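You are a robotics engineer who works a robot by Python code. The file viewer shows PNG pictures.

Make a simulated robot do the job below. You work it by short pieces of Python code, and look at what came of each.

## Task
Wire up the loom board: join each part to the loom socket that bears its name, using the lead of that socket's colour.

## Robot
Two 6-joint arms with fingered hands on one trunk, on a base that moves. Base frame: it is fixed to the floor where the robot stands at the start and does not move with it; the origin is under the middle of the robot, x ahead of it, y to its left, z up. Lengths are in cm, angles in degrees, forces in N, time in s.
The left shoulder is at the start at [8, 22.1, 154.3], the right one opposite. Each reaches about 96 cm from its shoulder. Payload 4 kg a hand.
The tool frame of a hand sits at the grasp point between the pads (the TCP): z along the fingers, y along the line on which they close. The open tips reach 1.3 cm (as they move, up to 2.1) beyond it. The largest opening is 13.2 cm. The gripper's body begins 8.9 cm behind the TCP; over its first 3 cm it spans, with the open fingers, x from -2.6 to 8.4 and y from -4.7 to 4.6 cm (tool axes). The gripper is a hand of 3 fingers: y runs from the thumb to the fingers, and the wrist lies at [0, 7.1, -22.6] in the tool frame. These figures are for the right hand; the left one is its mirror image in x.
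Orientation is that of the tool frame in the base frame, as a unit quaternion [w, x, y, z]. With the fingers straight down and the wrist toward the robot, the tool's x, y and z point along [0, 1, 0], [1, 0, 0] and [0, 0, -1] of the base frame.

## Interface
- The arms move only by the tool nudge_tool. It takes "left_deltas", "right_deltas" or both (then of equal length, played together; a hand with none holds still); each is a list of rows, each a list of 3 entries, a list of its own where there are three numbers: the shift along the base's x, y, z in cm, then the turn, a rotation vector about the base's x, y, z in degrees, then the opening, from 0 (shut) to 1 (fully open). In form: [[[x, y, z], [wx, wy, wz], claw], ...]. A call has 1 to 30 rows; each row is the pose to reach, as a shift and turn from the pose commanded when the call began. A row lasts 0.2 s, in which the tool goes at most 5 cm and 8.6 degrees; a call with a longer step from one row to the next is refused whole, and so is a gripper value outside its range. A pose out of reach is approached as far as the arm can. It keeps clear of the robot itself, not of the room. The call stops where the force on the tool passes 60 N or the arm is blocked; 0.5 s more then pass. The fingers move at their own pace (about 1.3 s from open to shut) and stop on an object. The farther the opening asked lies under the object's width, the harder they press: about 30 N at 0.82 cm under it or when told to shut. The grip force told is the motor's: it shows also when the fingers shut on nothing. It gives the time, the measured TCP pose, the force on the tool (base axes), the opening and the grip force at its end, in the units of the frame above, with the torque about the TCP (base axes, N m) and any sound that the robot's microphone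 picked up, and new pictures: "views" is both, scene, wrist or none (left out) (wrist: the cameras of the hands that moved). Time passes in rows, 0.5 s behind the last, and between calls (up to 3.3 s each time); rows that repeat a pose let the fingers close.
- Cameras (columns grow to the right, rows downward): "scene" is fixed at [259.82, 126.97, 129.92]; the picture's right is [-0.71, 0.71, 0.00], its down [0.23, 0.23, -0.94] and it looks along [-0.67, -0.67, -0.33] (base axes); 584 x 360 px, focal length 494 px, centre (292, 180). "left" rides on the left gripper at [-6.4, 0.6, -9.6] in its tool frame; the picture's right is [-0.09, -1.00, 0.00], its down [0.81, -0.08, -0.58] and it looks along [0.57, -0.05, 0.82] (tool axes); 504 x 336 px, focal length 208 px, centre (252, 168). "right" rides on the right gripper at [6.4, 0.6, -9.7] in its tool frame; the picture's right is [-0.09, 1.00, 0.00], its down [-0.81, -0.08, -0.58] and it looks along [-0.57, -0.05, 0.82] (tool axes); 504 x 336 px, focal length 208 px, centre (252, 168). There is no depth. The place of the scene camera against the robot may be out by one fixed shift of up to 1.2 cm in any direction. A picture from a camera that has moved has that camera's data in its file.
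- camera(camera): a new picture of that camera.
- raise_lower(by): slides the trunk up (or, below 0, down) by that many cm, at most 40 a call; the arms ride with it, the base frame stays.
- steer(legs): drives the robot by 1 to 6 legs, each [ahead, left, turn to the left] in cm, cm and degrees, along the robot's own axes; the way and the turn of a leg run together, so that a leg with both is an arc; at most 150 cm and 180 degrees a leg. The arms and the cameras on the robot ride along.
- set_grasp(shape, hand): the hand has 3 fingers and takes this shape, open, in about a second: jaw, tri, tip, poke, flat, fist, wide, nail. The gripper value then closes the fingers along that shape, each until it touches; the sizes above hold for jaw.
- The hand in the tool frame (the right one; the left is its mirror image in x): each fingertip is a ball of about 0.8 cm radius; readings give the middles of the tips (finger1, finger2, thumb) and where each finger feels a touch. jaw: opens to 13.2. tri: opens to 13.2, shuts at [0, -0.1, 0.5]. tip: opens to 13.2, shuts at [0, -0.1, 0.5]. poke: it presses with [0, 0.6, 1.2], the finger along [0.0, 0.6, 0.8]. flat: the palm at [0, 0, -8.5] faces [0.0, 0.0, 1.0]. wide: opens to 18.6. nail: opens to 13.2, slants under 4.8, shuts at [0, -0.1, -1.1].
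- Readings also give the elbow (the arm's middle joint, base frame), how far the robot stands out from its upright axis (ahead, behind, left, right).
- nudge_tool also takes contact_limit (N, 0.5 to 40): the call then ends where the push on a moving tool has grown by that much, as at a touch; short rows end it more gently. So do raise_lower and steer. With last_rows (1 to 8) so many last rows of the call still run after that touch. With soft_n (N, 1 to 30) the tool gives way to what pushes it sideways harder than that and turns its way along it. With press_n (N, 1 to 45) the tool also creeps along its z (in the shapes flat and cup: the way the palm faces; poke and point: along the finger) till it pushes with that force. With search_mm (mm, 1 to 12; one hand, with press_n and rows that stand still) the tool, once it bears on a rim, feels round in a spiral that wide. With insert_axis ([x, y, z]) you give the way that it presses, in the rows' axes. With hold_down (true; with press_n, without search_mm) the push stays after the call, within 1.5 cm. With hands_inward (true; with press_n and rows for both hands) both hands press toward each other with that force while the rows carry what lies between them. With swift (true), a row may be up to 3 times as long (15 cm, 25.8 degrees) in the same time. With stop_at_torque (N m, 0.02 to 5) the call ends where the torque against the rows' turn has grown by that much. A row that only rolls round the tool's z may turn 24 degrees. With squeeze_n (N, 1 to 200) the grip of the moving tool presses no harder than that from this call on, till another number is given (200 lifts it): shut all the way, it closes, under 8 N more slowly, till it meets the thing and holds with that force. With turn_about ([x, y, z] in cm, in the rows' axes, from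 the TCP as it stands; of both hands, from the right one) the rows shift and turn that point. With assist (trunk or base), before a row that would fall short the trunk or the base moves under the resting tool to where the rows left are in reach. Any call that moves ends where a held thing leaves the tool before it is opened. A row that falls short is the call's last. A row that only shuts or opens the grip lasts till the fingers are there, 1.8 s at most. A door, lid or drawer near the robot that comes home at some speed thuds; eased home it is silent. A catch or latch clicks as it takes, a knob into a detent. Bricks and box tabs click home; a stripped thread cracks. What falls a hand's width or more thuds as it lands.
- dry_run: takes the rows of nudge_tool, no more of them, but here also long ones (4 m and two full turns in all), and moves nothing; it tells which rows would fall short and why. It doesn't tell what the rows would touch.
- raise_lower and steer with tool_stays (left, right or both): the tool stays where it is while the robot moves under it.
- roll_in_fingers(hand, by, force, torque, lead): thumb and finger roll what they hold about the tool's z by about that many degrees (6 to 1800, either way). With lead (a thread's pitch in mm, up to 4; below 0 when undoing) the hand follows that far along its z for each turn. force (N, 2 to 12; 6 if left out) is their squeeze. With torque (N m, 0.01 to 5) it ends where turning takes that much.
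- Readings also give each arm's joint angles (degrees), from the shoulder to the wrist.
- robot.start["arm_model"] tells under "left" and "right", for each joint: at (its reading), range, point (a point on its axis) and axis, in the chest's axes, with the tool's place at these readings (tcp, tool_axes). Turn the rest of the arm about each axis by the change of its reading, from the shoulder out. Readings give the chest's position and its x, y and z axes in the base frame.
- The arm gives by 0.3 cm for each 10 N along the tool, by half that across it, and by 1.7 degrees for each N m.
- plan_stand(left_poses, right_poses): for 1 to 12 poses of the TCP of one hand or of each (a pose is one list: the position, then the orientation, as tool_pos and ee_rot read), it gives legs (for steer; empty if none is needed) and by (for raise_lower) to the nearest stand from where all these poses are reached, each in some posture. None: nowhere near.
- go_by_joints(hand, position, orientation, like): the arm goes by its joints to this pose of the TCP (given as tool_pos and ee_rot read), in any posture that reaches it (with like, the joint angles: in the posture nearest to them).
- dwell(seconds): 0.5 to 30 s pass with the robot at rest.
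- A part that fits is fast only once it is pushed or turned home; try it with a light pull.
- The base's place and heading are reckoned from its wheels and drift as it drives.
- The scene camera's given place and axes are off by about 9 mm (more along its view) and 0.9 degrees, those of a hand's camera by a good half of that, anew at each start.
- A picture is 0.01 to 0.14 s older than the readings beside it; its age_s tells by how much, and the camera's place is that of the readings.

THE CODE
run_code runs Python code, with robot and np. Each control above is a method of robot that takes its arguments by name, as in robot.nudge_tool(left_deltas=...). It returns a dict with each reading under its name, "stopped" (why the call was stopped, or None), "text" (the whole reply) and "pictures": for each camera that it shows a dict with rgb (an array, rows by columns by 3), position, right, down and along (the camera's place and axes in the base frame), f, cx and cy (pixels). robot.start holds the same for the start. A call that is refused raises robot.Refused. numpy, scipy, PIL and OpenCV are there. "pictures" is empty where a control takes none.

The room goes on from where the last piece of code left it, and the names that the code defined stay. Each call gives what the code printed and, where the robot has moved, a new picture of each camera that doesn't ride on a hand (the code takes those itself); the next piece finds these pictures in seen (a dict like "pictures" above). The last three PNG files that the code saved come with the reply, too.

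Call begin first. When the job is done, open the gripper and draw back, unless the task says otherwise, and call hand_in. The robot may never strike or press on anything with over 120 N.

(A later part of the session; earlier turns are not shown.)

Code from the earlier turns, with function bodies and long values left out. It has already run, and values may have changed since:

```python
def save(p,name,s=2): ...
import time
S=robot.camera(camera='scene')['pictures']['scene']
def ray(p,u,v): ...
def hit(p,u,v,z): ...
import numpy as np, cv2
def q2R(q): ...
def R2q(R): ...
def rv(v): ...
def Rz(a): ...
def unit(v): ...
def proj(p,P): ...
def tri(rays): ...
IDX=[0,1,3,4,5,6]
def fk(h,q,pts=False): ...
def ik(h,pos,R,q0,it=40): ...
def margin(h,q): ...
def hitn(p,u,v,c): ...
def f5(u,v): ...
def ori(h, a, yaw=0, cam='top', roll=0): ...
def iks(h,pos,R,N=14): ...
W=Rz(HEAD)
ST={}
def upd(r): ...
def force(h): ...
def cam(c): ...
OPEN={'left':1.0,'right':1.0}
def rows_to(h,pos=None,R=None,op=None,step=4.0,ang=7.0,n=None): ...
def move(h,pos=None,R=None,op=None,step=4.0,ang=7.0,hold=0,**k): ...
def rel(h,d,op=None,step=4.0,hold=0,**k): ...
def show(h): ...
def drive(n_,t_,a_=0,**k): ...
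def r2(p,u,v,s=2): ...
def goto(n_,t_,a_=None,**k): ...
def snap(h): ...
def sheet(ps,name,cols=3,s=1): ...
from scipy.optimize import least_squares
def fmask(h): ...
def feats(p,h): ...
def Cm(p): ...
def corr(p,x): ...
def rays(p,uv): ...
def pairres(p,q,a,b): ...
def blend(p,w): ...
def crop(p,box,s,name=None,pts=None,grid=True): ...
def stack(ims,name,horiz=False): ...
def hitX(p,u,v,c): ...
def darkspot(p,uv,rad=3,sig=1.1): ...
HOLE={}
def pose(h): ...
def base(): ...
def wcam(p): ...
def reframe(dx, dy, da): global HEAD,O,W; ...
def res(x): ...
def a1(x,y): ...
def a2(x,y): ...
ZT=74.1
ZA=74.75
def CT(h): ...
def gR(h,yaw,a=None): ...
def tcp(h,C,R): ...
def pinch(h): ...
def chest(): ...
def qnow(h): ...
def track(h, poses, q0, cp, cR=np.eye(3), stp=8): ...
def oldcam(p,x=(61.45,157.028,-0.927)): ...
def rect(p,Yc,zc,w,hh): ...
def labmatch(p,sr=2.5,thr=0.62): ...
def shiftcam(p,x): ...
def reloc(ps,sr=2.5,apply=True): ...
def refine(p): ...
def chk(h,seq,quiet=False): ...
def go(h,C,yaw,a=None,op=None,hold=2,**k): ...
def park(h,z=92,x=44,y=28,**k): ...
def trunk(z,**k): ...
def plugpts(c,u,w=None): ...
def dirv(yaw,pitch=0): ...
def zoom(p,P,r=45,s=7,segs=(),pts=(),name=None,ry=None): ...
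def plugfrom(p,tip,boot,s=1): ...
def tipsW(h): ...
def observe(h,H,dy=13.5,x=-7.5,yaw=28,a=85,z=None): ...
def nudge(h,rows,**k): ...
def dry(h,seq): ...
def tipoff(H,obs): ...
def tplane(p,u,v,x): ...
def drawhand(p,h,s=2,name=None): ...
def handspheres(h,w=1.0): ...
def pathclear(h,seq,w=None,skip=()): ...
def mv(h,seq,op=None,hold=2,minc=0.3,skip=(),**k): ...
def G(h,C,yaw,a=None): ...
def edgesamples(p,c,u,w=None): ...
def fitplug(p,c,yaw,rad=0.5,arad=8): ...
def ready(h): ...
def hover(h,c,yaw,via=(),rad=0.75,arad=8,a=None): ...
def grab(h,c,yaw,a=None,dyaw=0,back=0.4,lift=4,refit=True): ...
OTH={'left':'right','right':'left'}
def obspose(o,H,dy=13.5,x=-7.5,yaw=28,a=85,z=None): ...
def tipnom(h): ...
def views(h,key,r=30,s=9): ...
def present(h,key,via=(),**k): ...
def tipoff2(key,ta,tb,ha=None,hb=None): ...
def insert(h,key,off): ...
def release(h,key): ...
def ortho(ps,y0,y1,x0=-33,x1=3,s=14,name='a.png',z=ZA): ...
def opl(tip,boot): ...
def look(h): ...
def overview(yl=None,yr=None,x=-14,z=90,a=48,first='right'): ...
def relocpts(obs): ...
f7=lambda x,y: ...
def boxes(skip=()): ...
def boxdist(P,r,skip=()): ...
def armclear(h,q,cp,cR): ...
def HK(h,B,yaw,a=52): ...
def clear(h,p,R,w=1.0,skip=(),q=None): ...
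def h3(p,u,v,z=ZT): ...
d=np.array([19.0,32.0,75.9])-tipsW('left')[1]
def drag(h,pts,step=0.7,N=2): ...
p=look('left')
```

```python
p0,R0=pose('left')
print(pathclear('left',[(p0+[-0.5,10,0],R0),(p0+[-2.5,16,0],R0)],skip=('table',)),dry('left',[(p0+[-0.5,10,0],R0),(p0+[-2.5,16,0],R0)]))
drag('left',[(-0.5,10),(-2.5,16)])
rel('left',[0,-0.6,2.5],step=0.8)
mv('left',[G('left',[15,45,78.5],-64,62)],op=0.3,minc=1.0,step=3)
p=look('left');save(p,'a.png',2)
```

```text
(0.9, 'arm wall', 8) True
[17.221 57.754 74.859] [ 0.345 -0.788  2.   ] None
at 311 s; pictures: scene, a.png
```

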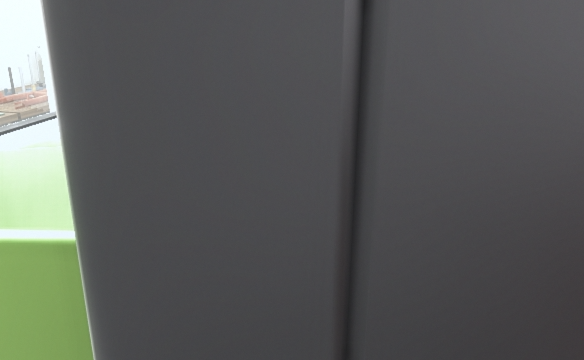

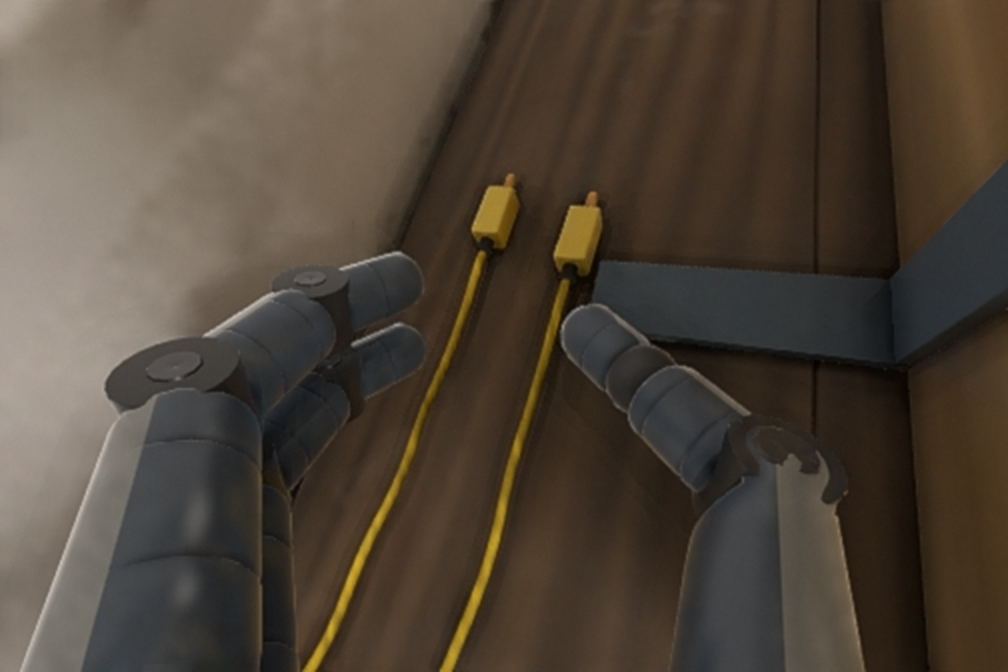

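```python
c,yaw=plugfrom(p,(593,192),(567,280),2);c,yaw=fitplug(p,c,yaw,0.4,6)
c2,yaw2=plugfrom(p,(511,174),(483,252),2)
mv('left',[HK('left',[c[0],c[1]+0.4,77.2],-66,59)],op=0.0,minc=0.8,step=2,hold=5,contact_limit=6)
d=np.array([c[0],c[1]+0.4,76.7])-tipsW('left')[1];rel('left',d)
rel('left',[0,0,-1.0],step=0.1,contact_limit=2);print(tipsW('left')[1],force('left'))
drag('left',[(0.6,3),(0,9)],step=0.5,N=2)
rel('left',[0,0,2],step=0.8)
mv('left',[G('left',[14,50,78.5],-70,62)],op=0.3,minc=1.0,step=3)
p=look('left');save(p,'a.png',2)
```

```text
plug [14.32 38.12 74.75] -92.2 len 4.52
fit [14.32 38.13] -92.7 moved [-0.    0.02] -0.5 score 2.88
plug [18.43 37.04 74.75] -90.9 len 4.53
STOPPED: stopped in row 9 (left hand): the force on the tool changed by as much as was asked; the commanded pose now li
[14.38  38.597 76.194] [-0.309  0.068  1.4  ]
[14.285 47.573 75.054] [-0.924 -0.963  2.1  ] None
at 324 s; pictures: scene, a.png
```

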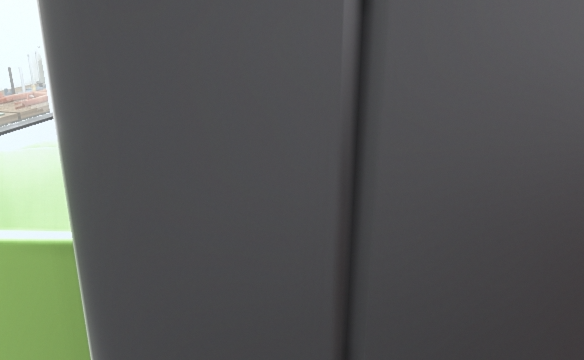

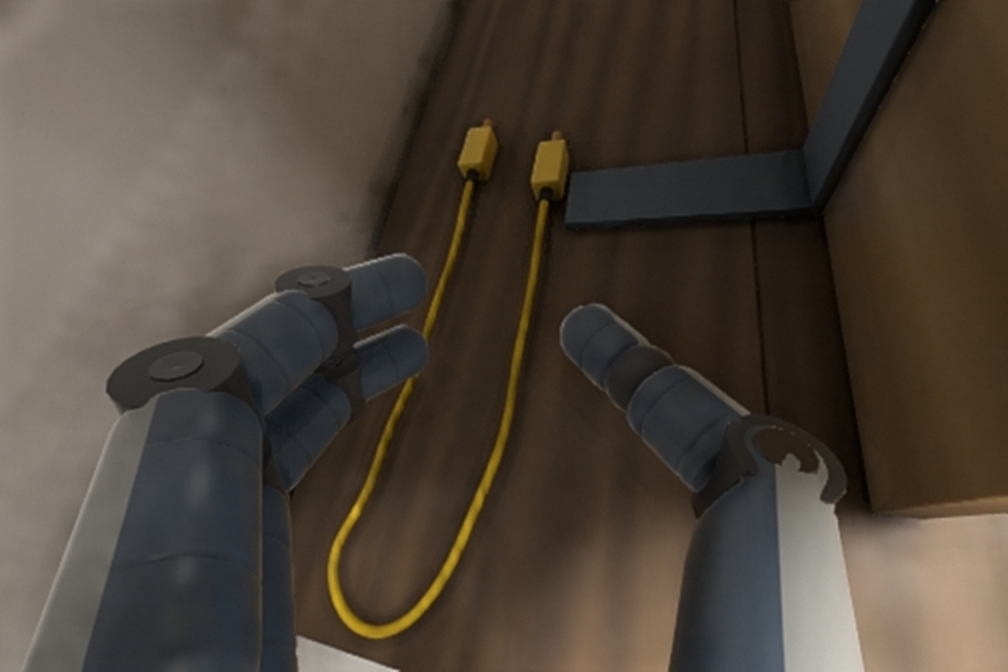

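```python
c,yaw=fitplug(p,c,yaw,0.5,6)
B=c+2.35*dirv(yaw)
mv('left',[HK('left',[B[0],B[1],77.4],-66,55)],op=0.0,minc=0.6,step=2,hold=5,contact_limit=6)
rel('left',np.array([B[0],B[1],76.4])-tipsW('left')[1])
rel('left',[0,0,-0.62],step=0.1,contact_limit=2);print(tipsW('left')[1],force('left'))
rel('left',[0.1,3,0],step=0.4,contact_limit=5);print(tipsW('left')[1],force('left'),ST.get('left_touch'))
p=look('left');save(p,'a.png',2)
```

```text
fit [14.34 38.88] -91.8 moved [0.02 0.75] 1.0 score 2.59
Traceback (most recent call last):
  File "code61", line 4, in <module>
    mv('left',[HK('left',[B[0],B[1],77.4],-66,55)],op=0.0,minc=0.6,step=2,hold=5,contact_limit=6)
    ~~^^^^^^^^^^^^^^^^^^^^^^^^^^^^^^^^^^^^^^^^^^^^^^^^^^^^^^^^^^^^^^^^^^^^^^^^^^^^^^^^^^^^^^^^^^^
AssertionError: ('clearance', (0.3, 'arm sill', 8))
at 324 s; pictures: none, as the robot has not moved
```

```python
mv('left',[HK('left',[B[0],B[1],77.2],-66,59)],op=0.0,minc=0.6,step=2,hold=5,contact_limit=6)
rel('left',np.array([B[0],B[1],76.4])-tipsW('left')[1])
rel('left',[0,0,-0.62],step=0.1,contact_limit=2);print(tipsW('left')[1],force('left'))
rel('left',[0.1,3,0],step=0.4,contact_limit=5);print(tipsW('left')[1],force('left'))
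p=look('left');save(p,'a.png',2)
```

```text
[14.386 36.459 75.878] [ 0.924  0.963 -0.4  ]
[14.516 39.453 75.865] [ 0.139 -0.548  0.3  ]
at 336 s; pictures: scene, a.png
```

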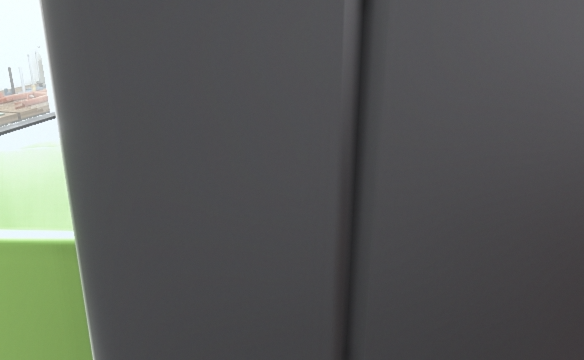

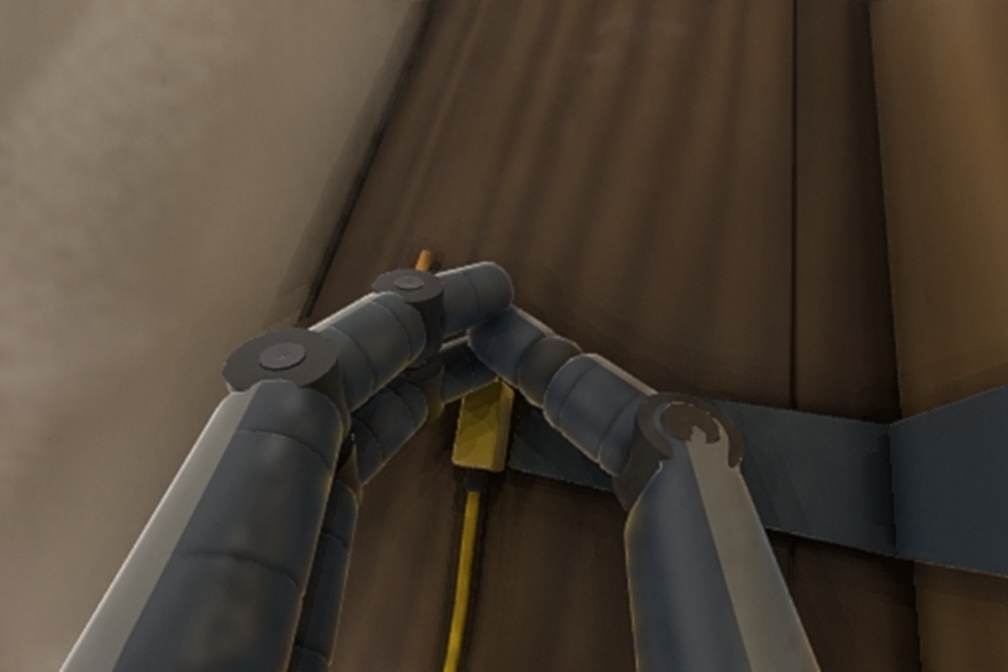

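```python
rel('left',[-0.15,4.5,0],step=0.4,contact_limit=5);print(tipsW('left')[1],force('left'))
rel('left',[0,-0.8,1.6],step=0.8)
mv('left',[G('left',[14,47,78.5],-72,62)],op=0.3,minc=0.8,step=3)
p=look('left');save(p,'a.png',2)
```

```text
[14.37  43.836 75.844] [-0.206  0.24   0.5  ]
at 340 s; pictures: scene, a.png
```

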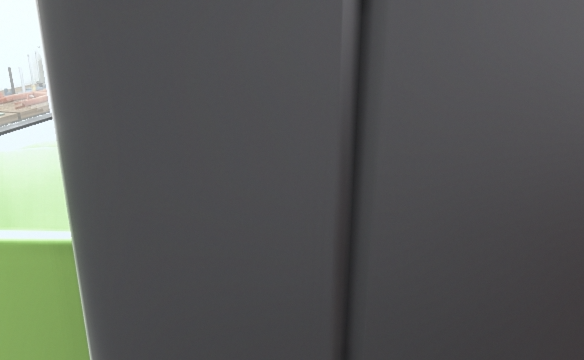

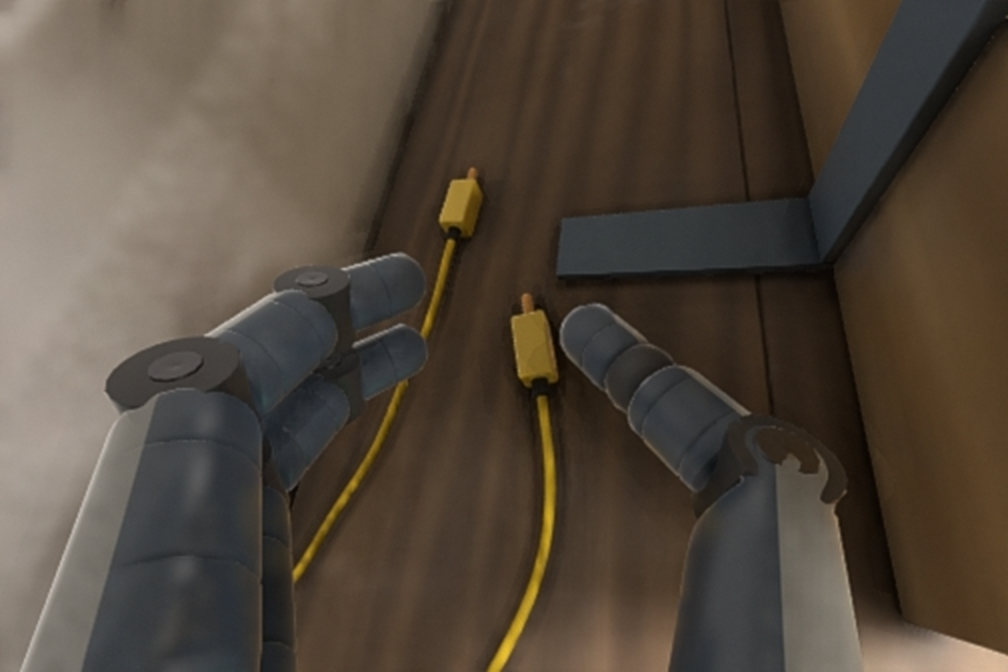

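```python
c,yaw=plugfrom(p,(527,294),(543,394),2);c,yaw=fitplug(p,c,yaw,0.4,6)
grab('left',c,yaw,lift=2.5)
```

```text
plug [13.72 45.26 74.75] -75.0 len 4.39
fit [13.79 45.26] -75.3 moved [ 0.07 -0.  ] -0.3 score 2.85
fit [13.71 45.41] -74.3 moved [-0.08  0.15] 0.9 score 2.77
touch z 75.2 74.91 w 0.5 g 15.1 [None, [0.94, 0.8, 0.52], [0.3, -0.28, 0.31]] [[-1.16, 0.18, 0.08], [1.22, 1.28, 0.61], [-0.03, -0.95, 0.25]]
at 352 s; pictures: scene, a.png
```

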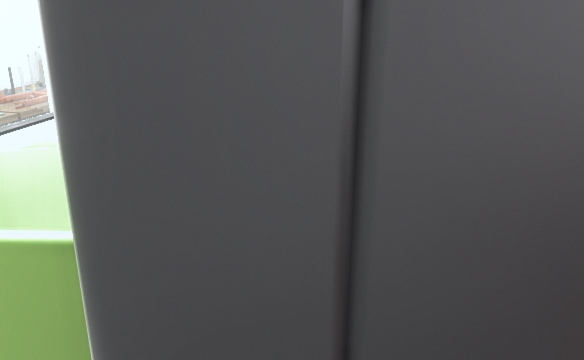

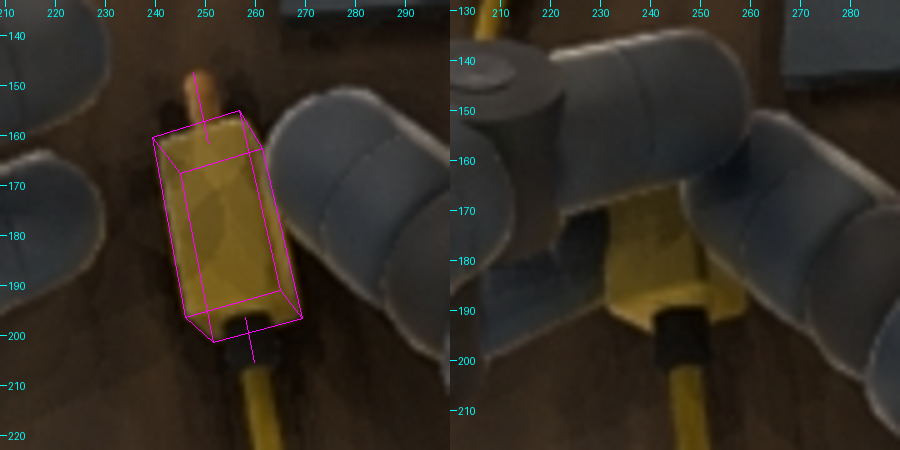

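```python
mv('left',[G('left',[11,58,78],-70,63)],minc=0.8,step=2)
b=base();goto(b[0]-1,b[1]+21)
print(base(),pinch('left'),ST['left_width'])
p1=look('left')
mv('left',[G('left',[-7,72,80],-68,66)],minc=0.8,step=2)
p2=look('left');sheet([p1,p2],'a.png',2,1.5);show('left')
```

```text
[-38.309 128.2   -75.313] [10.207 78.897 78.138] 0.43
left p [-7.23 72.06 80.72] z [ 0.34 -0.85 -0.41] y [0.91 0.18 0.38] F [0.3 0.4 0. ] w 0.43 g 14.7 q [-4.0, 8.5, 132.3, 27.4, -89.5, 67.7]
at 359 s; pictures: scene, a.png
```

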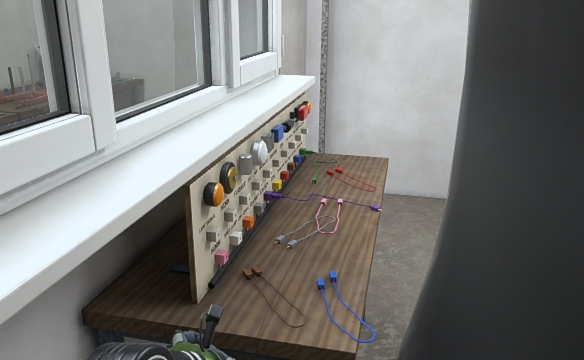

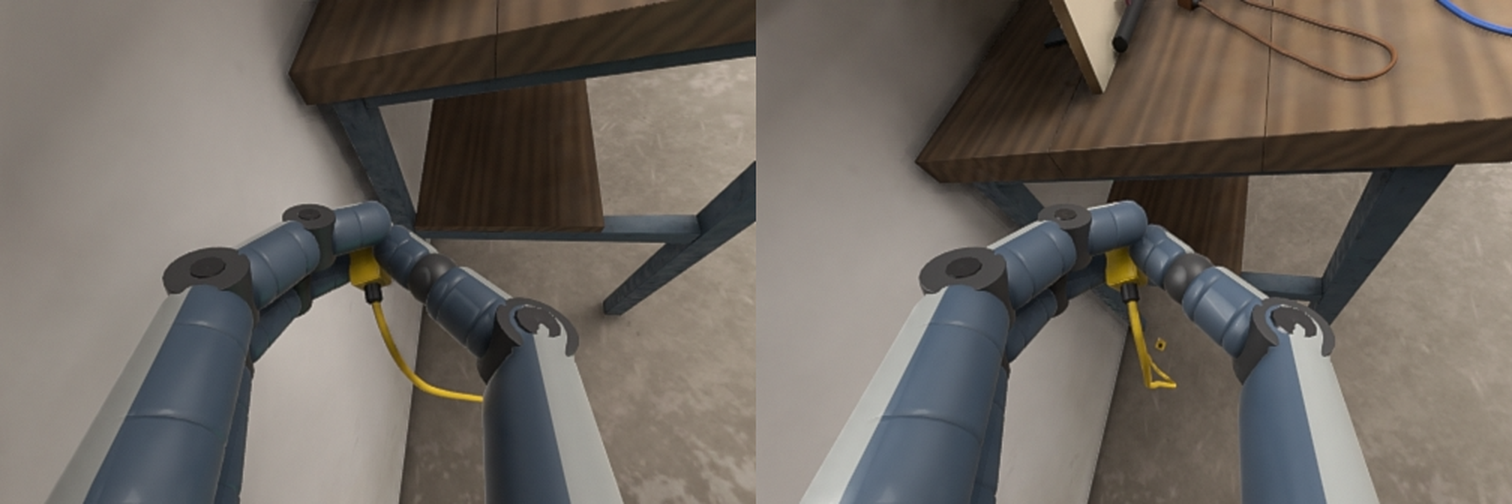

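```python
goto(-60,132)
print(pinch('left'))
trunk(145)
goto(-100,120);goto(-100,120,0)
print(base());show('left');show('right')
b=base()
mv('left',[G('left',[b[0]+58,b[1]+26,120],0)],ang=5)
mv('right',[(np.array([b[0]+58,b[1]-24,112.]),ori('right',75,0))],op=1.0)
goto(-100,-14,0)
print(base(),ST['left_width'])
save(look('right'),'a.png')
```

```text
[-28.913  75.525  80.207]
[-99.881 119.862   2.887]
left p [-38.62 138.67 120.67] z [ 0.9   0.16 -0.41] y [0.01 0.92 0.38] F [0.3 0.1 0. ] w 0.41 g 14.8 q [-4.1, 8.8, 132.5, 27.2, -89.9, 67.8]
right p [-39.6   95.01 127.66] z [ 1.    0.04 -0.08] y [ 0.04 -1.    0.  ] F [-0.2 -0.1  0.3] w 3.89 g 0.0 q [24.3, 1.6, 135.0, 68.1, -75.5, 53.3]
[-101.449   -8.725   -0.513] 0.41
at 387 s; pictures: scene, a.png
```

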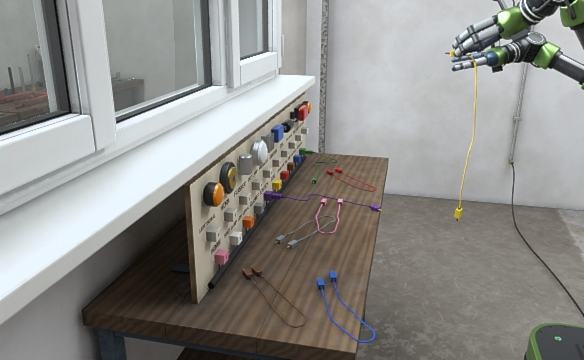

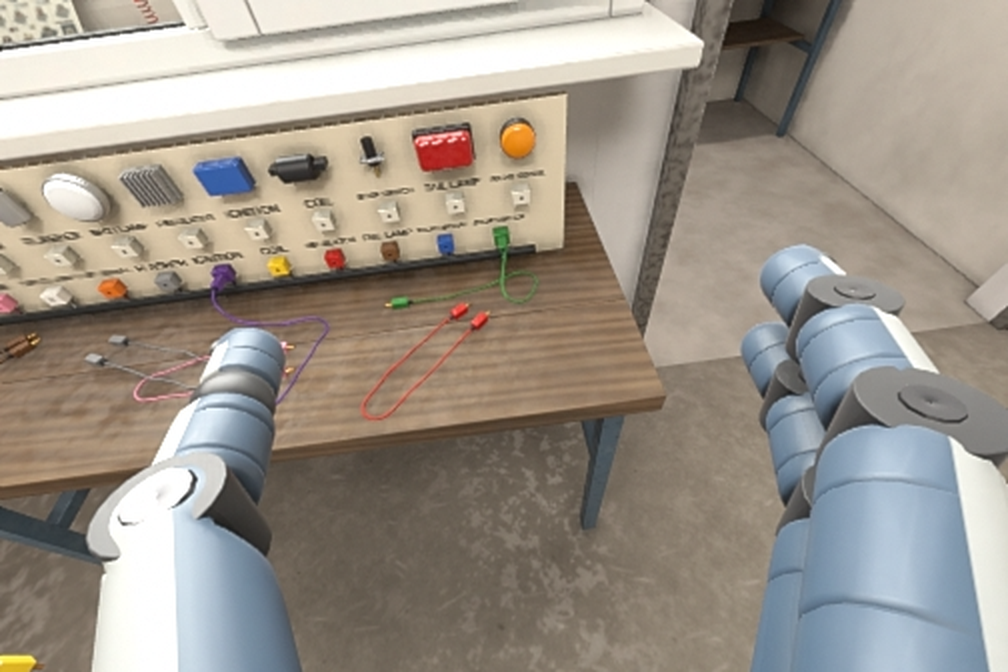

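```python
p=look('right')
x=relocpts([(p,HOLE['U9'],(520.5/2,197/2)),(p,HOLE['L5'],(278/2,270/2)),(p,HOLE['L3'],(165/2,284/2)),(p,HOLE['U5'],(257/2,233/2)),(p,HOLE['U7'],(389/2,215/2)),(p,(2.2,-52.1,74.1),(563/2,249/2))])
print(base())
S0=wcam(S)
obs=[(HOLE['L0'],f5(433,938)),(HOLE['L1'],f5(505,843)),(HOLE['L2'],f5(566,765)),(HOLE['U0'],f5(393,822)),(HOLE['U1'],f5(476,722)),(HOLE['U2'],f5(546,645)),(HOLE['U9'],f5(838,305)),((2.2,52.1,99.05),f5(250,572)),((2.2,52.1,74.1),f5(292,1168)),((2.2,-52.1,99.05),f5(830,112)),((-29.3,59.3,74.1),(1068/3,1060/3)),((23,59.4,74.1),(247/3,935/3)),
((-6.71,21.45,74.75),f5(703,845)),((-10.4,23.17,74.75),f5(765,869)),((-13,-5.8,74.75),f5(920,658)),((-17.7,-6.8,74.75),f5(1001,658)),((-10.1,-19.45,74.75),f5(908,577))]
s=least_squares(lambda x:np.concatenate([proj(corr(S0,x),P)-uv for P,uv in obs]),np.zeros(6),loss='soft_l1');SC=corr(S0,s.x);print(s.x,np.abs(s.fun).max(),np.median(np.abs(s.fun)),SC['position'])
def scene():
    q=dict(SC);q['rgb']=robot.camera(camera='scene')['pictures']['scene']['rgb'];return q
sc=scene();Pn=pinch('left');print(Pn,proj(sc,Pn))
def hitY(p,u,v,c):
    o,d=ray(p,u,v);return o+d*(c-o[1])/d[1]
print(hitY(sc,457,221,Pn[1]))
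```

```text
relocpts [3.22 4.71 1.12] [-0.   0.6 -0.2 -0.3  0.4  0.1  0.1  0.2 -0.   0.4 -0.2 -0.6]
[-104.907  -11.392   -1.629]
[ 1.594  1.134 -1.14  -0.057  0.188 -0.196] 1.0926115987673484 0.20958505039226338 [-34.16  129.2   129.225]
[-45.205   9.741 119.942] [459.835  51.498]
[-49.094   9.741  78.961]
at 390 s; pictures: none, as the robot has not moved
```

```python
rel('left',[0,0,2.5])
goto(-76,-12,0)
mv('right',[(np.array([-18,-34,100.]),ori('right',70,0))])
reloc([look('right')],sr=3)
print(base())
mv('left',[G('left',[-18,19,122],0)],step=1.5)
upd(robot.dwell(seconds=3))
sc=scene();crop(sc,(270,20,480,300),4,'a.png',pts=proj(sc,[[-22,19,74.1],[-22,19,79],pinch('left')]))
```

```text
reloc 9 [-1.04 -0.52 -0.11] res 0.05; reloc 10 [-0.   -0.    0.01] res 0.07; 
[-74.768 -11.683  -0.23 ]
at 401 s; pictures: scene, a.png
```

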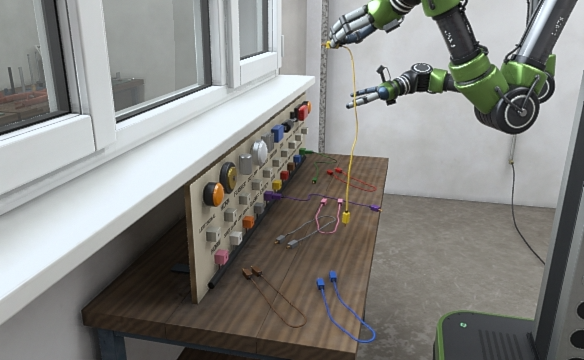

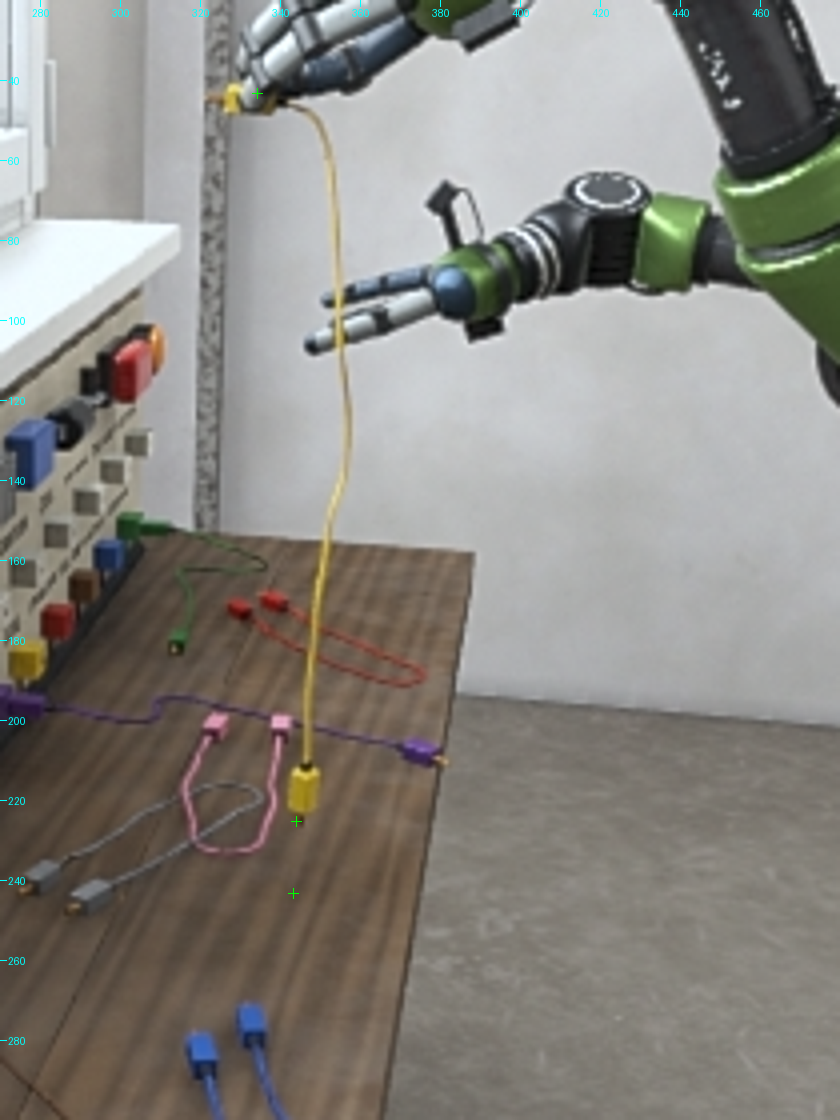

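```python
mv('left',[G('left',[-18,19,117.3],0),G('left',[-18,8,111],0),G('left',[-18,-1,103],0)],step=1.0)
trunk(130,tool_stays='both')
mv('left',[G('left',[-17,-7,93],0),G('left',[-12,-6,85],0)],step=1.2)
goto(-70,-26,0,tool_stays='left')
reloc([look('left'),look('right')])
present('left','L5')
```

```text
reloc 12 [ 0.12  0.24 -0.42] res 0.31; reloc 12 [ 0.01  0.   -0.01] res 0.32; 
reloc 11 [-0.04 -0.08  0.72] res 0.73; reloc 11 [-0.   -0.    0.02] res 0.76; 
nominal tip-hole [-1.11 -0.11 -0.03] pred own [[237.0, 123.7], [241.1, 136.9]] other [[180.8, 127.3], [174.8, 132.4]]
a hole (array([235.6, 123.9]), np.float64(0.7)) b hole (array([180.4, 127.1]), np.float64(0.43))
at 427 s; pictures: scene, a.png
```

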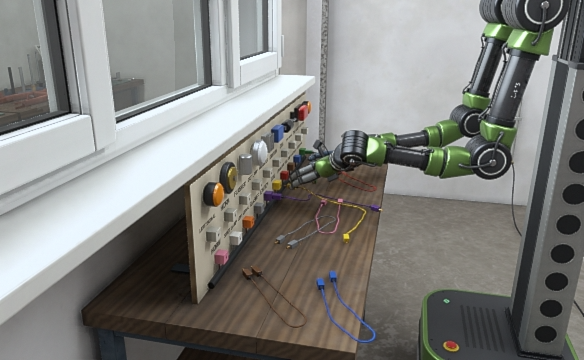

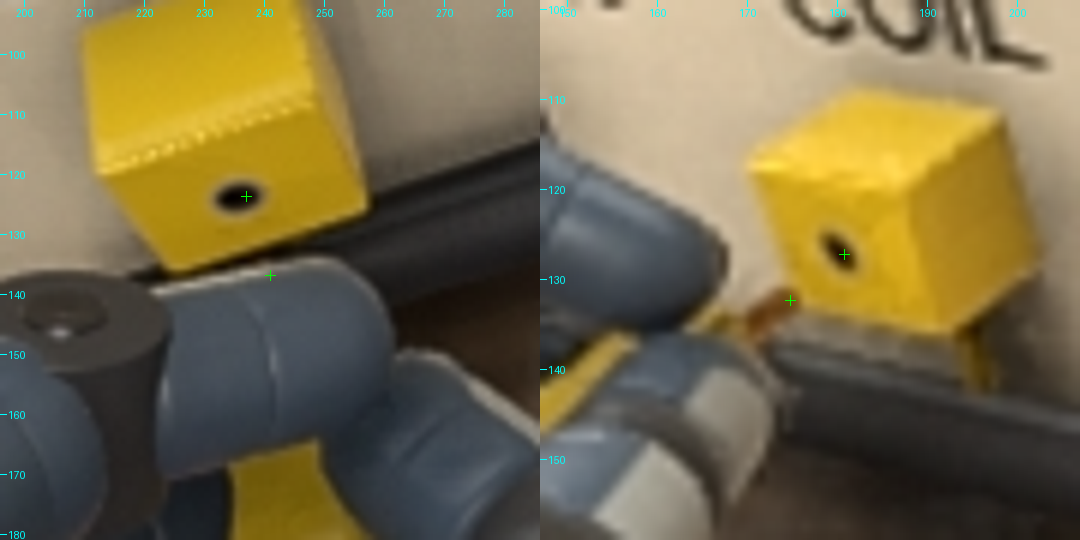

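```python
off=tipoff2('L5',(240,138),(174.8,132.4))
if insert('left','L5',off): release('left','L5')
else: views('left','L5')
```

```text
tip-hole [-1.11 -0.11 -0.08] [0.04, 0.04]
depth 0.91 F [-1.5  2.3 -0.5] heard None stop True
depth 1.52 F [-13.2   1.2   2.2] heard snap stop False
pull [3.  1.3 0.4] moved -0.34
at 440 s; pictures: scene, a.png
```

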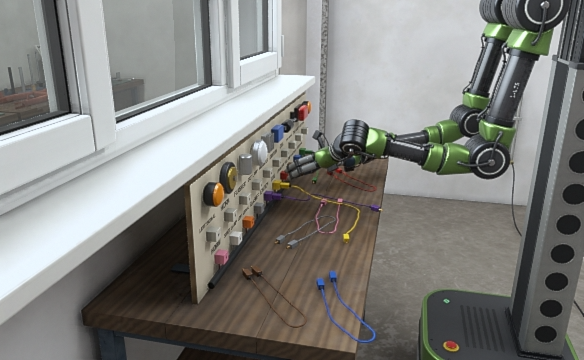

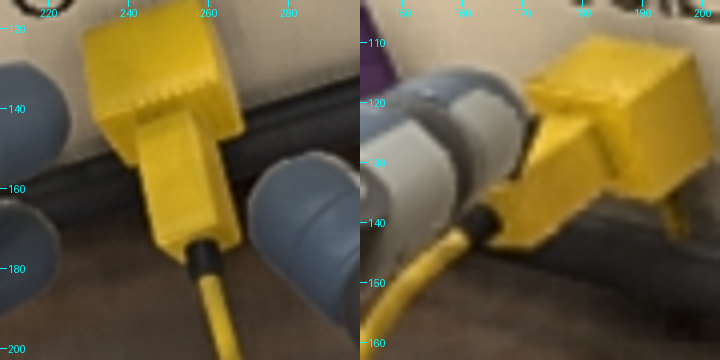

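```python
ps=overview(4,-30,x=-18,z=92,a=42)
ortho(ps,-52,28,s=16)
```

```text
at 448 s; pictures: scene, a.png
```

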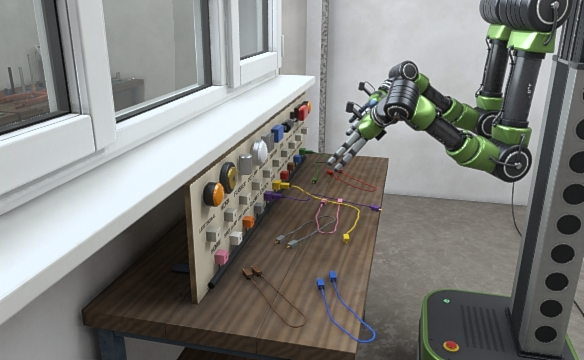

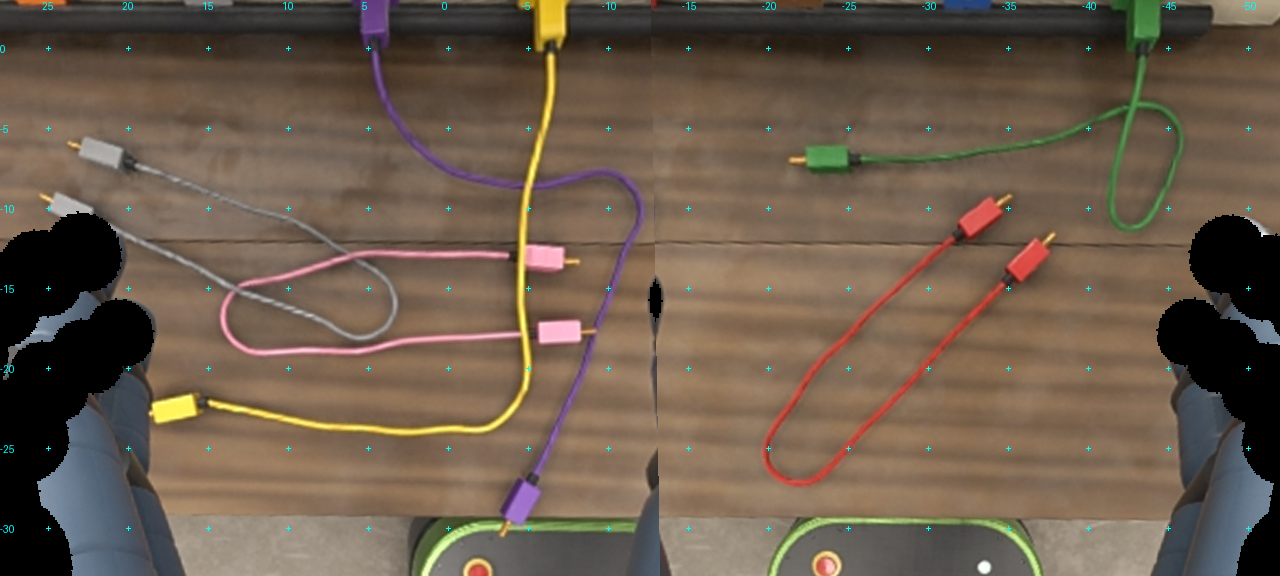

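```python
c,yaw=opl((1009,195),(957,237))
goto(-71,5,0)
mv('right',[G('right',[-14,-24,88],-10)],op=0.3) if False else None
ready('right')
mv('right',[G('right',[-13,-22,88],-10)],op=0.3)
reloc([look('right')])
p,c,yaw=hover('right',c,yaw)
z0=zoom(p,c,r=90,ry=45,s=5,segs=plugpts(c,dirv(yaw)))
stack([z0,grab('right',c,yaw,back=0.5)],'a.png')
```

```text
plug [-10.69 -33.2   74.75] -51.1 len 4.18
reloc 6 [-0.18 -0.49 -0.22] res 0.05; reloc 8 [ 0.01  0.   -0.01] res 0.03; 
fit [-10.46 -33.36] -52.6 moved [ 0.22 -0.16] -1.5 score 3.15
fit [-10.46 -33.3 ] -53.2 moved [0.01 0.06] -0.6 score 2.79
touch z 75.13 75.04 w 0.37 g 6.1 [None, [-0.91, 0.72, 0.55], [-0.26, -0.47, 0.47]] [[1.17, 0.3, 0.28], [-1.17, 1.19, 0.65], [0.0, -1.02, 0.43]]
at 467 s; pictures: scene, a.png
```

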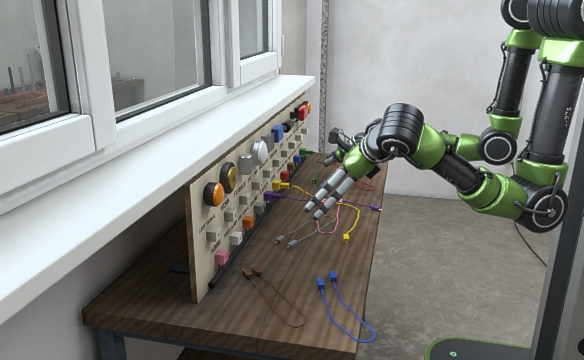

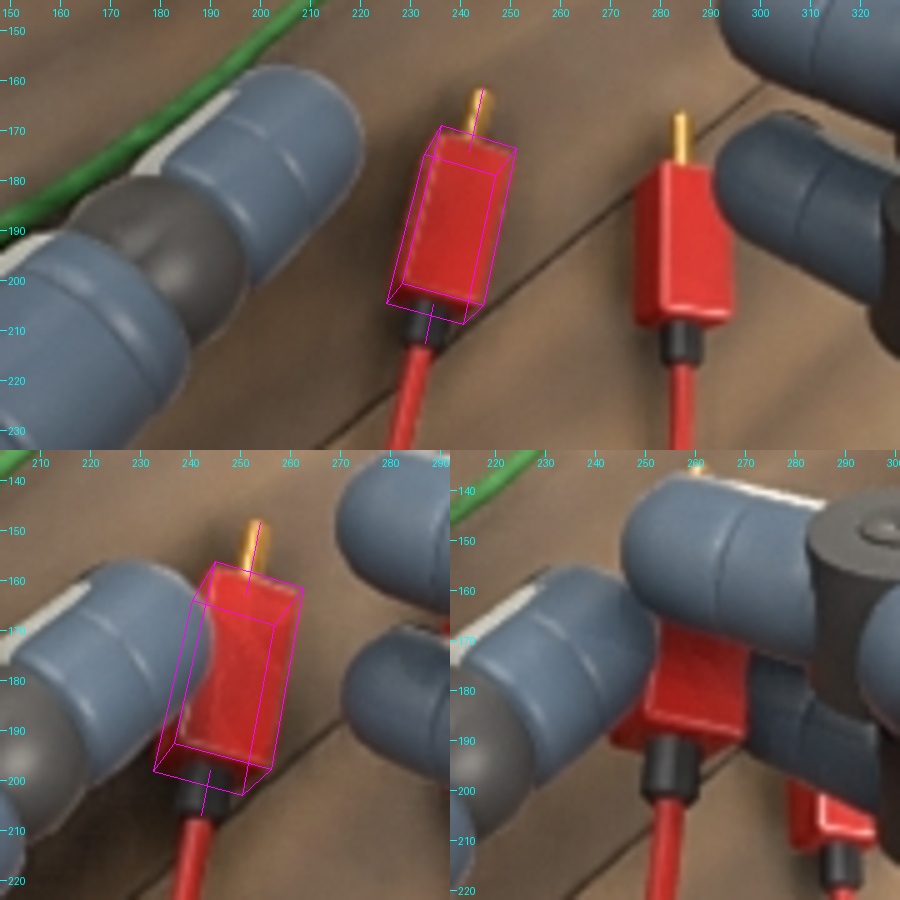

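```python
r=rel('right',[0,0,2],hold=5);print(r['right_gripper_force'],r['right_width'],r['right_fingertips'])
def present(h,key,via=(),ovia=(),**k):
    H=HOLE[key];o=OTH[h]
    mv(h,list(via)+[G(h,H+[-7.5,0,1.5],0)],ang=6,step=3)
    mv(o,list(ovia)+[obspose(o,H,**k)],op=0.0)
    a=refine(look(h));b=look(h)
    d=(a['position']-b['position']);print('cam shift',d.round(2))
    x=shift_est([b,look(o)],H)
    mv(h,[G(h,H+[-3.9,0,0.22],0)],step=2)
    print('grip',ST[h+'_gripper_force'])
    return views(h,key)
def shift_est(ps,H):
    ob=[(p,m) for p in ps for m in labmatch(p,1.5,0.6) if abs(m[1][1]-H[1])<22]
    if len(ob)<3: print('few labels',len(ob));return
    s=least_squares(lambda x:np.concatenate([proj(p,m[1]+[x[0],x[1],0])-m[2] for p,m in ob]),np.zeros(2),loss='soft_l1',f_scale=0.7)
    print('shift',len(ob),s.x.round(2));reframe(s.x[0],s.x[1],0)
present('right','L6',via=[G('right',[-12,-24,83],-25)])
```

```text
6.8 0.37 [[1.17, 0.3, 0.28], [-1.17, 1.19, 0.65], [0.0, -1.02, 0.43]]
cam shift [-0.05  0.01 -0.03]
shift 9 [ 0.08 -0.1 ]
grip 7.0
nominal tip-hole [-0.77 -0.01 -0.01] pred own [[263.4, 129.7], [261.8, 139.2]] other [[319.3, 121.9], [323.9, 125.0]]
a hole (array([262.6, 129.1]), np.float64(0.63)) b hole (array([319.4, 121.6]), np.float64(0.26))
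at 476 s; pictures: scene, a.png
```

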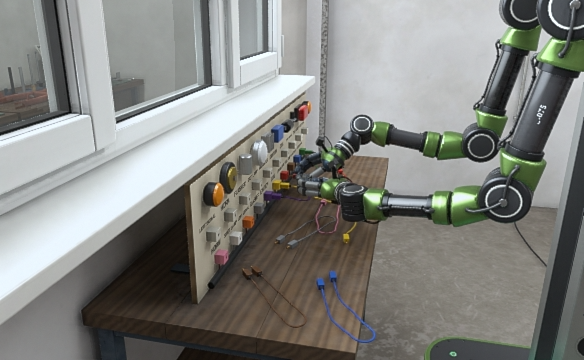

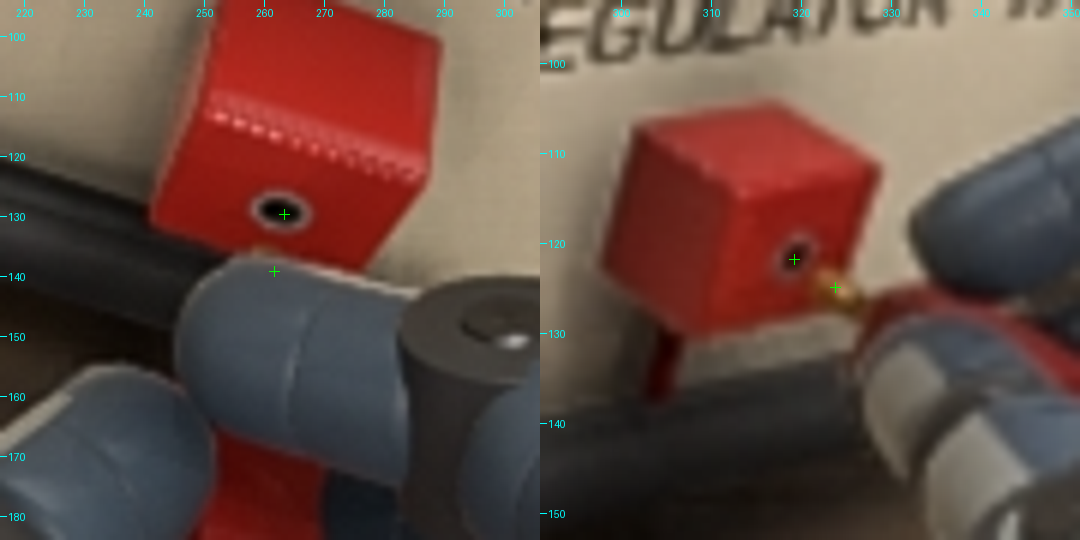

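```python
r=rel('right',[0,0,0],op=0.0,hold=6,squeeze_n=16);print(r['right_gripper_force'],r['right_width'],r['right_fingertips']);print([l for l in r['text'].split('\n') if ':' not in l or 'grip' in l or 'squeez' in l])
views('right','L6')
```

```text
6.8 0.41 [[1.17, 0.3, 0.28], [-1.17, 1.11, 0.61], [-0.04, -1.15, 0.45]]
['left_gripper_force: 14.6', 'right_gripper_force: 6.8']
nominal tip-hole [-0.78 -0.01 -0.  ] pred own [[263.4, 129.6], [261.9, 139.3]] other [[319.3, 121.9], [324.1, 125.0]]
a hole (array([262.9, 129.1]), np.float64(0.55)) b hole (array([319.4, 121.9]), np.float64(0.26))
at 478 s; pictures: scene, a.png
```

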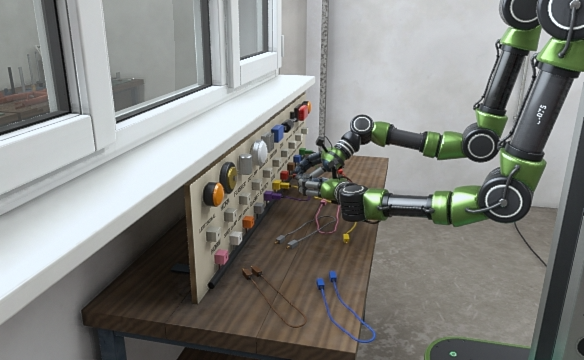

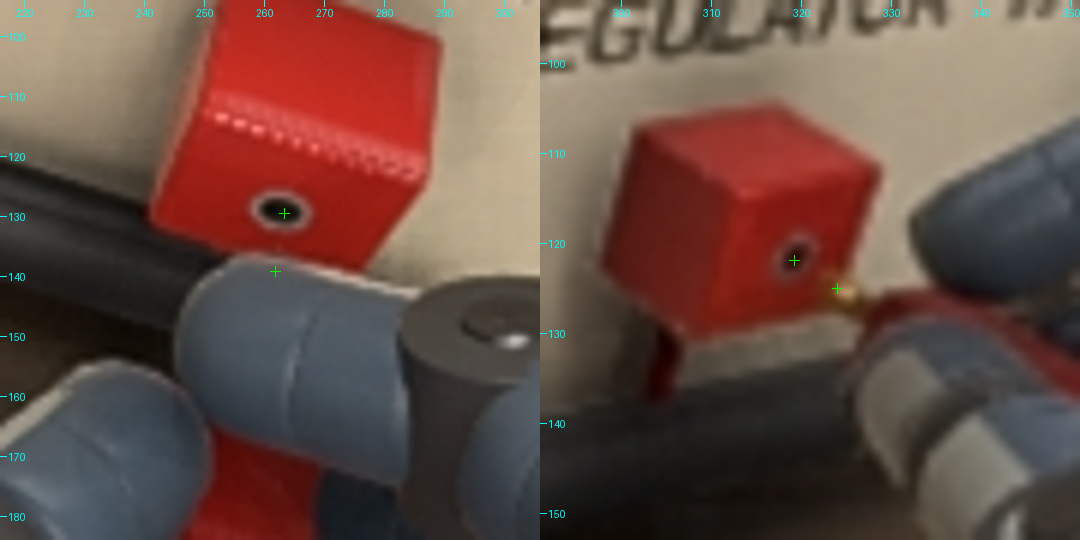

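```python
off=tipoff2('L6',(260,137.8),(322.8,124.4))
if insert('right','L6',off): release('right','L6')
else: views('right','L6')
```

```text
tip-hole [-0.72  0.11  0.03] [0.04, 0.04]
depth 0.57 F [-3.  -0.  -0.3] heard None stop True
depth 1.15 F [-8.9  1.1 -0.2] heard snap stop False
pull [ 3.5  2.6 -1.4] moved -0.08
at 491 s; pictures: scene, a.png
```

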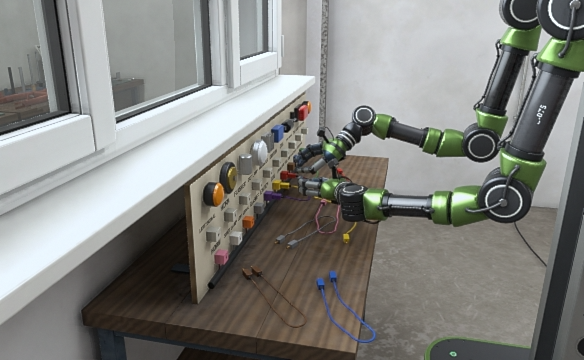

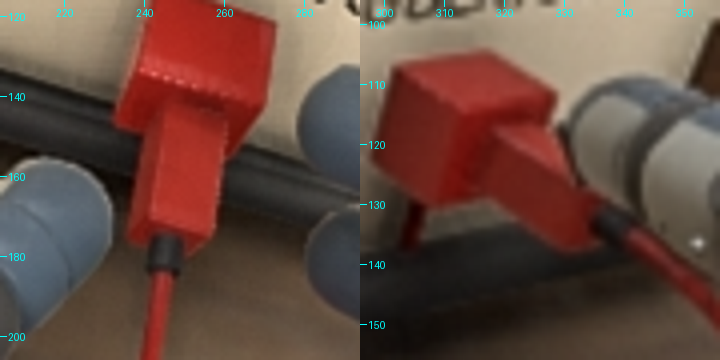

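```python
ps=overview(12,-22,x=-18,z=92,a=42,first='left')
ortho(ps,-48,32,s=16)
```

```text
at 500 s; pictures: scene, a.png
```

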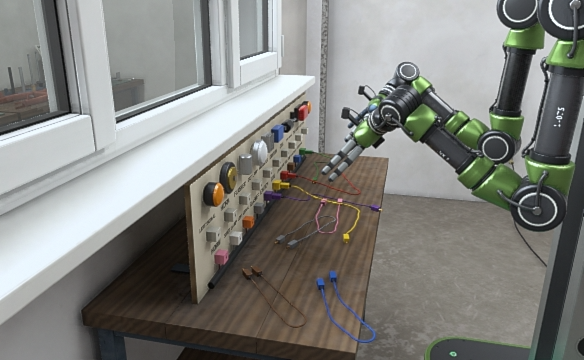

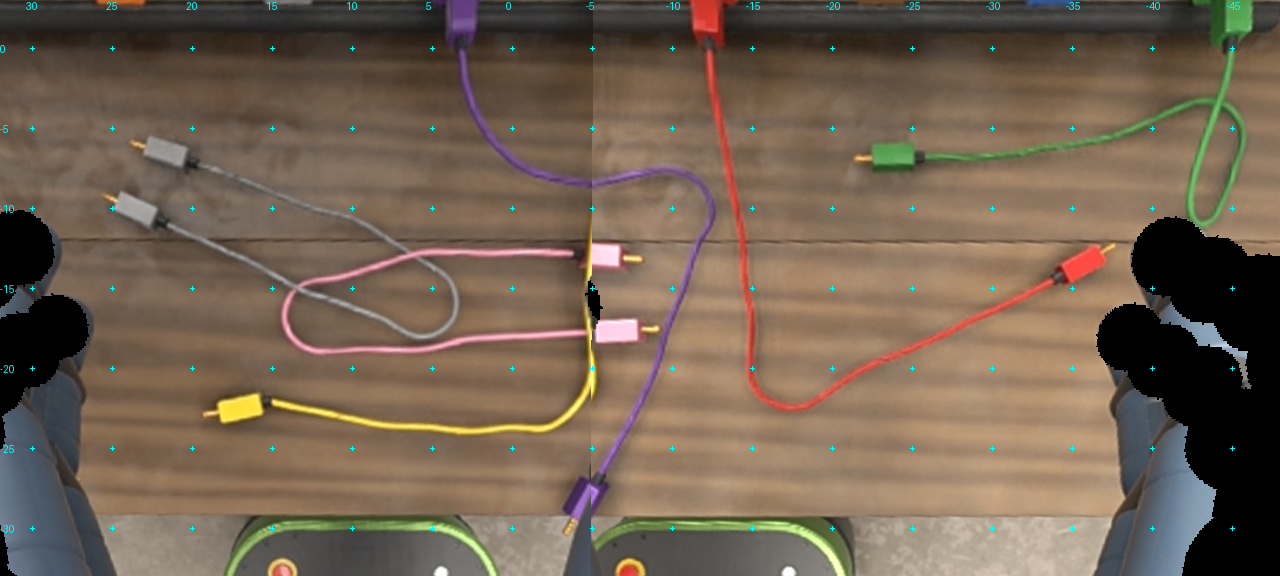

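```python
lib=r'''
def baseclear(bx,by,th):
    pts=[(x,y) for x in(-28,-22) for y in(-56,-50,52,58)]+[(x,y) for x in range(-20,24,6) for y in(-56,58)]
    d=np.abs((np.array(pts)-[bx,by])@Rz(th)[:2,:2])-21
    return float((np.linalg.norm(np.maximum(d,0),axis=1)+np.minimum(d.max(1),0)-8.5).min())
def planbase(h,seq,q0,xs,ys,ths,czs,top=5):
    out=[]
    for cz in czs:
      for th in ths:
        for bx in xs:
          for by in ys:
            if baseclear(bx,by,th)<5: continue
            cp=np.array([bx,by,cz],float);cR=Rz(th);q=np.array(q0,float);mm=99;cl=(99,);m5=99;ok=True
            for i,(p_,R_) in enumerate(seq):
                q,e=ik(h,cR.T@(p_-cp),cR.T@R_,q,25 if i==0 else 14)
                if e>0.3: ok=False;break
                mm=min(mm,margin(h,q));m5=min(m5,abs(q[5]),q[3]);cl=min(cl,armclear(h,q,cp,cR))
            if ok: out.append((min(mm,m5-10,cl[0]*5),(bx,by,th,cz),round(mm),round(m5),cl,q[IDX].round()))
    out.sort(key=lambda x:-x[0])
    for o in out[:top]: print(o[1:])
    return out
'''
open('lib11.py','w').write(lib); exec(lib)
c,yaw=np.array([-28.2,-4.5,ZA]),149
seq=[G('left',[-22,-8,86],60),G('left',[-25,-6,84],90),G('left',[-26,-6,82],120),G('left',c-0.4*dirv(yaw)+[0,0,4.5],yaw),G('left',c-0.4*dirv(yaw)+[0,0,0.2],yaw)]
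t0=time.time()
o=planbase('left',seq,[40,10,0,100,20,-60,60],[-70,-62,-55],[-90,-80,-70,-60],[-20,0,20],[122,128])
print(time.time()-t0)
```

```text
((-55, -90, 0, 122), 21, 56, (7.7, 'parts', 8), array([ 57.,  33.,  57., -42., -56., 151.]))
((-70, -70, -20, 122), 13, 68, (7.7, 'parts', 8), array([ 59.,  21.,  77., -47., -74., 159.]))
((-70, -80, -20, 122), 13, 57, (7.7, 'parts', 8), array([ 67.,  34.,  57., -46., -63., 159.]))
((-55, -90, 0, 128), 10, 42, (7.7, 'parts', 8), array([ 57.,  37.,  42., -49., -47., 162.]))
((-62, -90, 0, 122), 9, 38, (7.7, 'parts', 8), array([ 51.,  44.,  38., -48., -54., 163.]))
0.9808824062347412
at 500 s; pictures: none, as the robot has not moved
```

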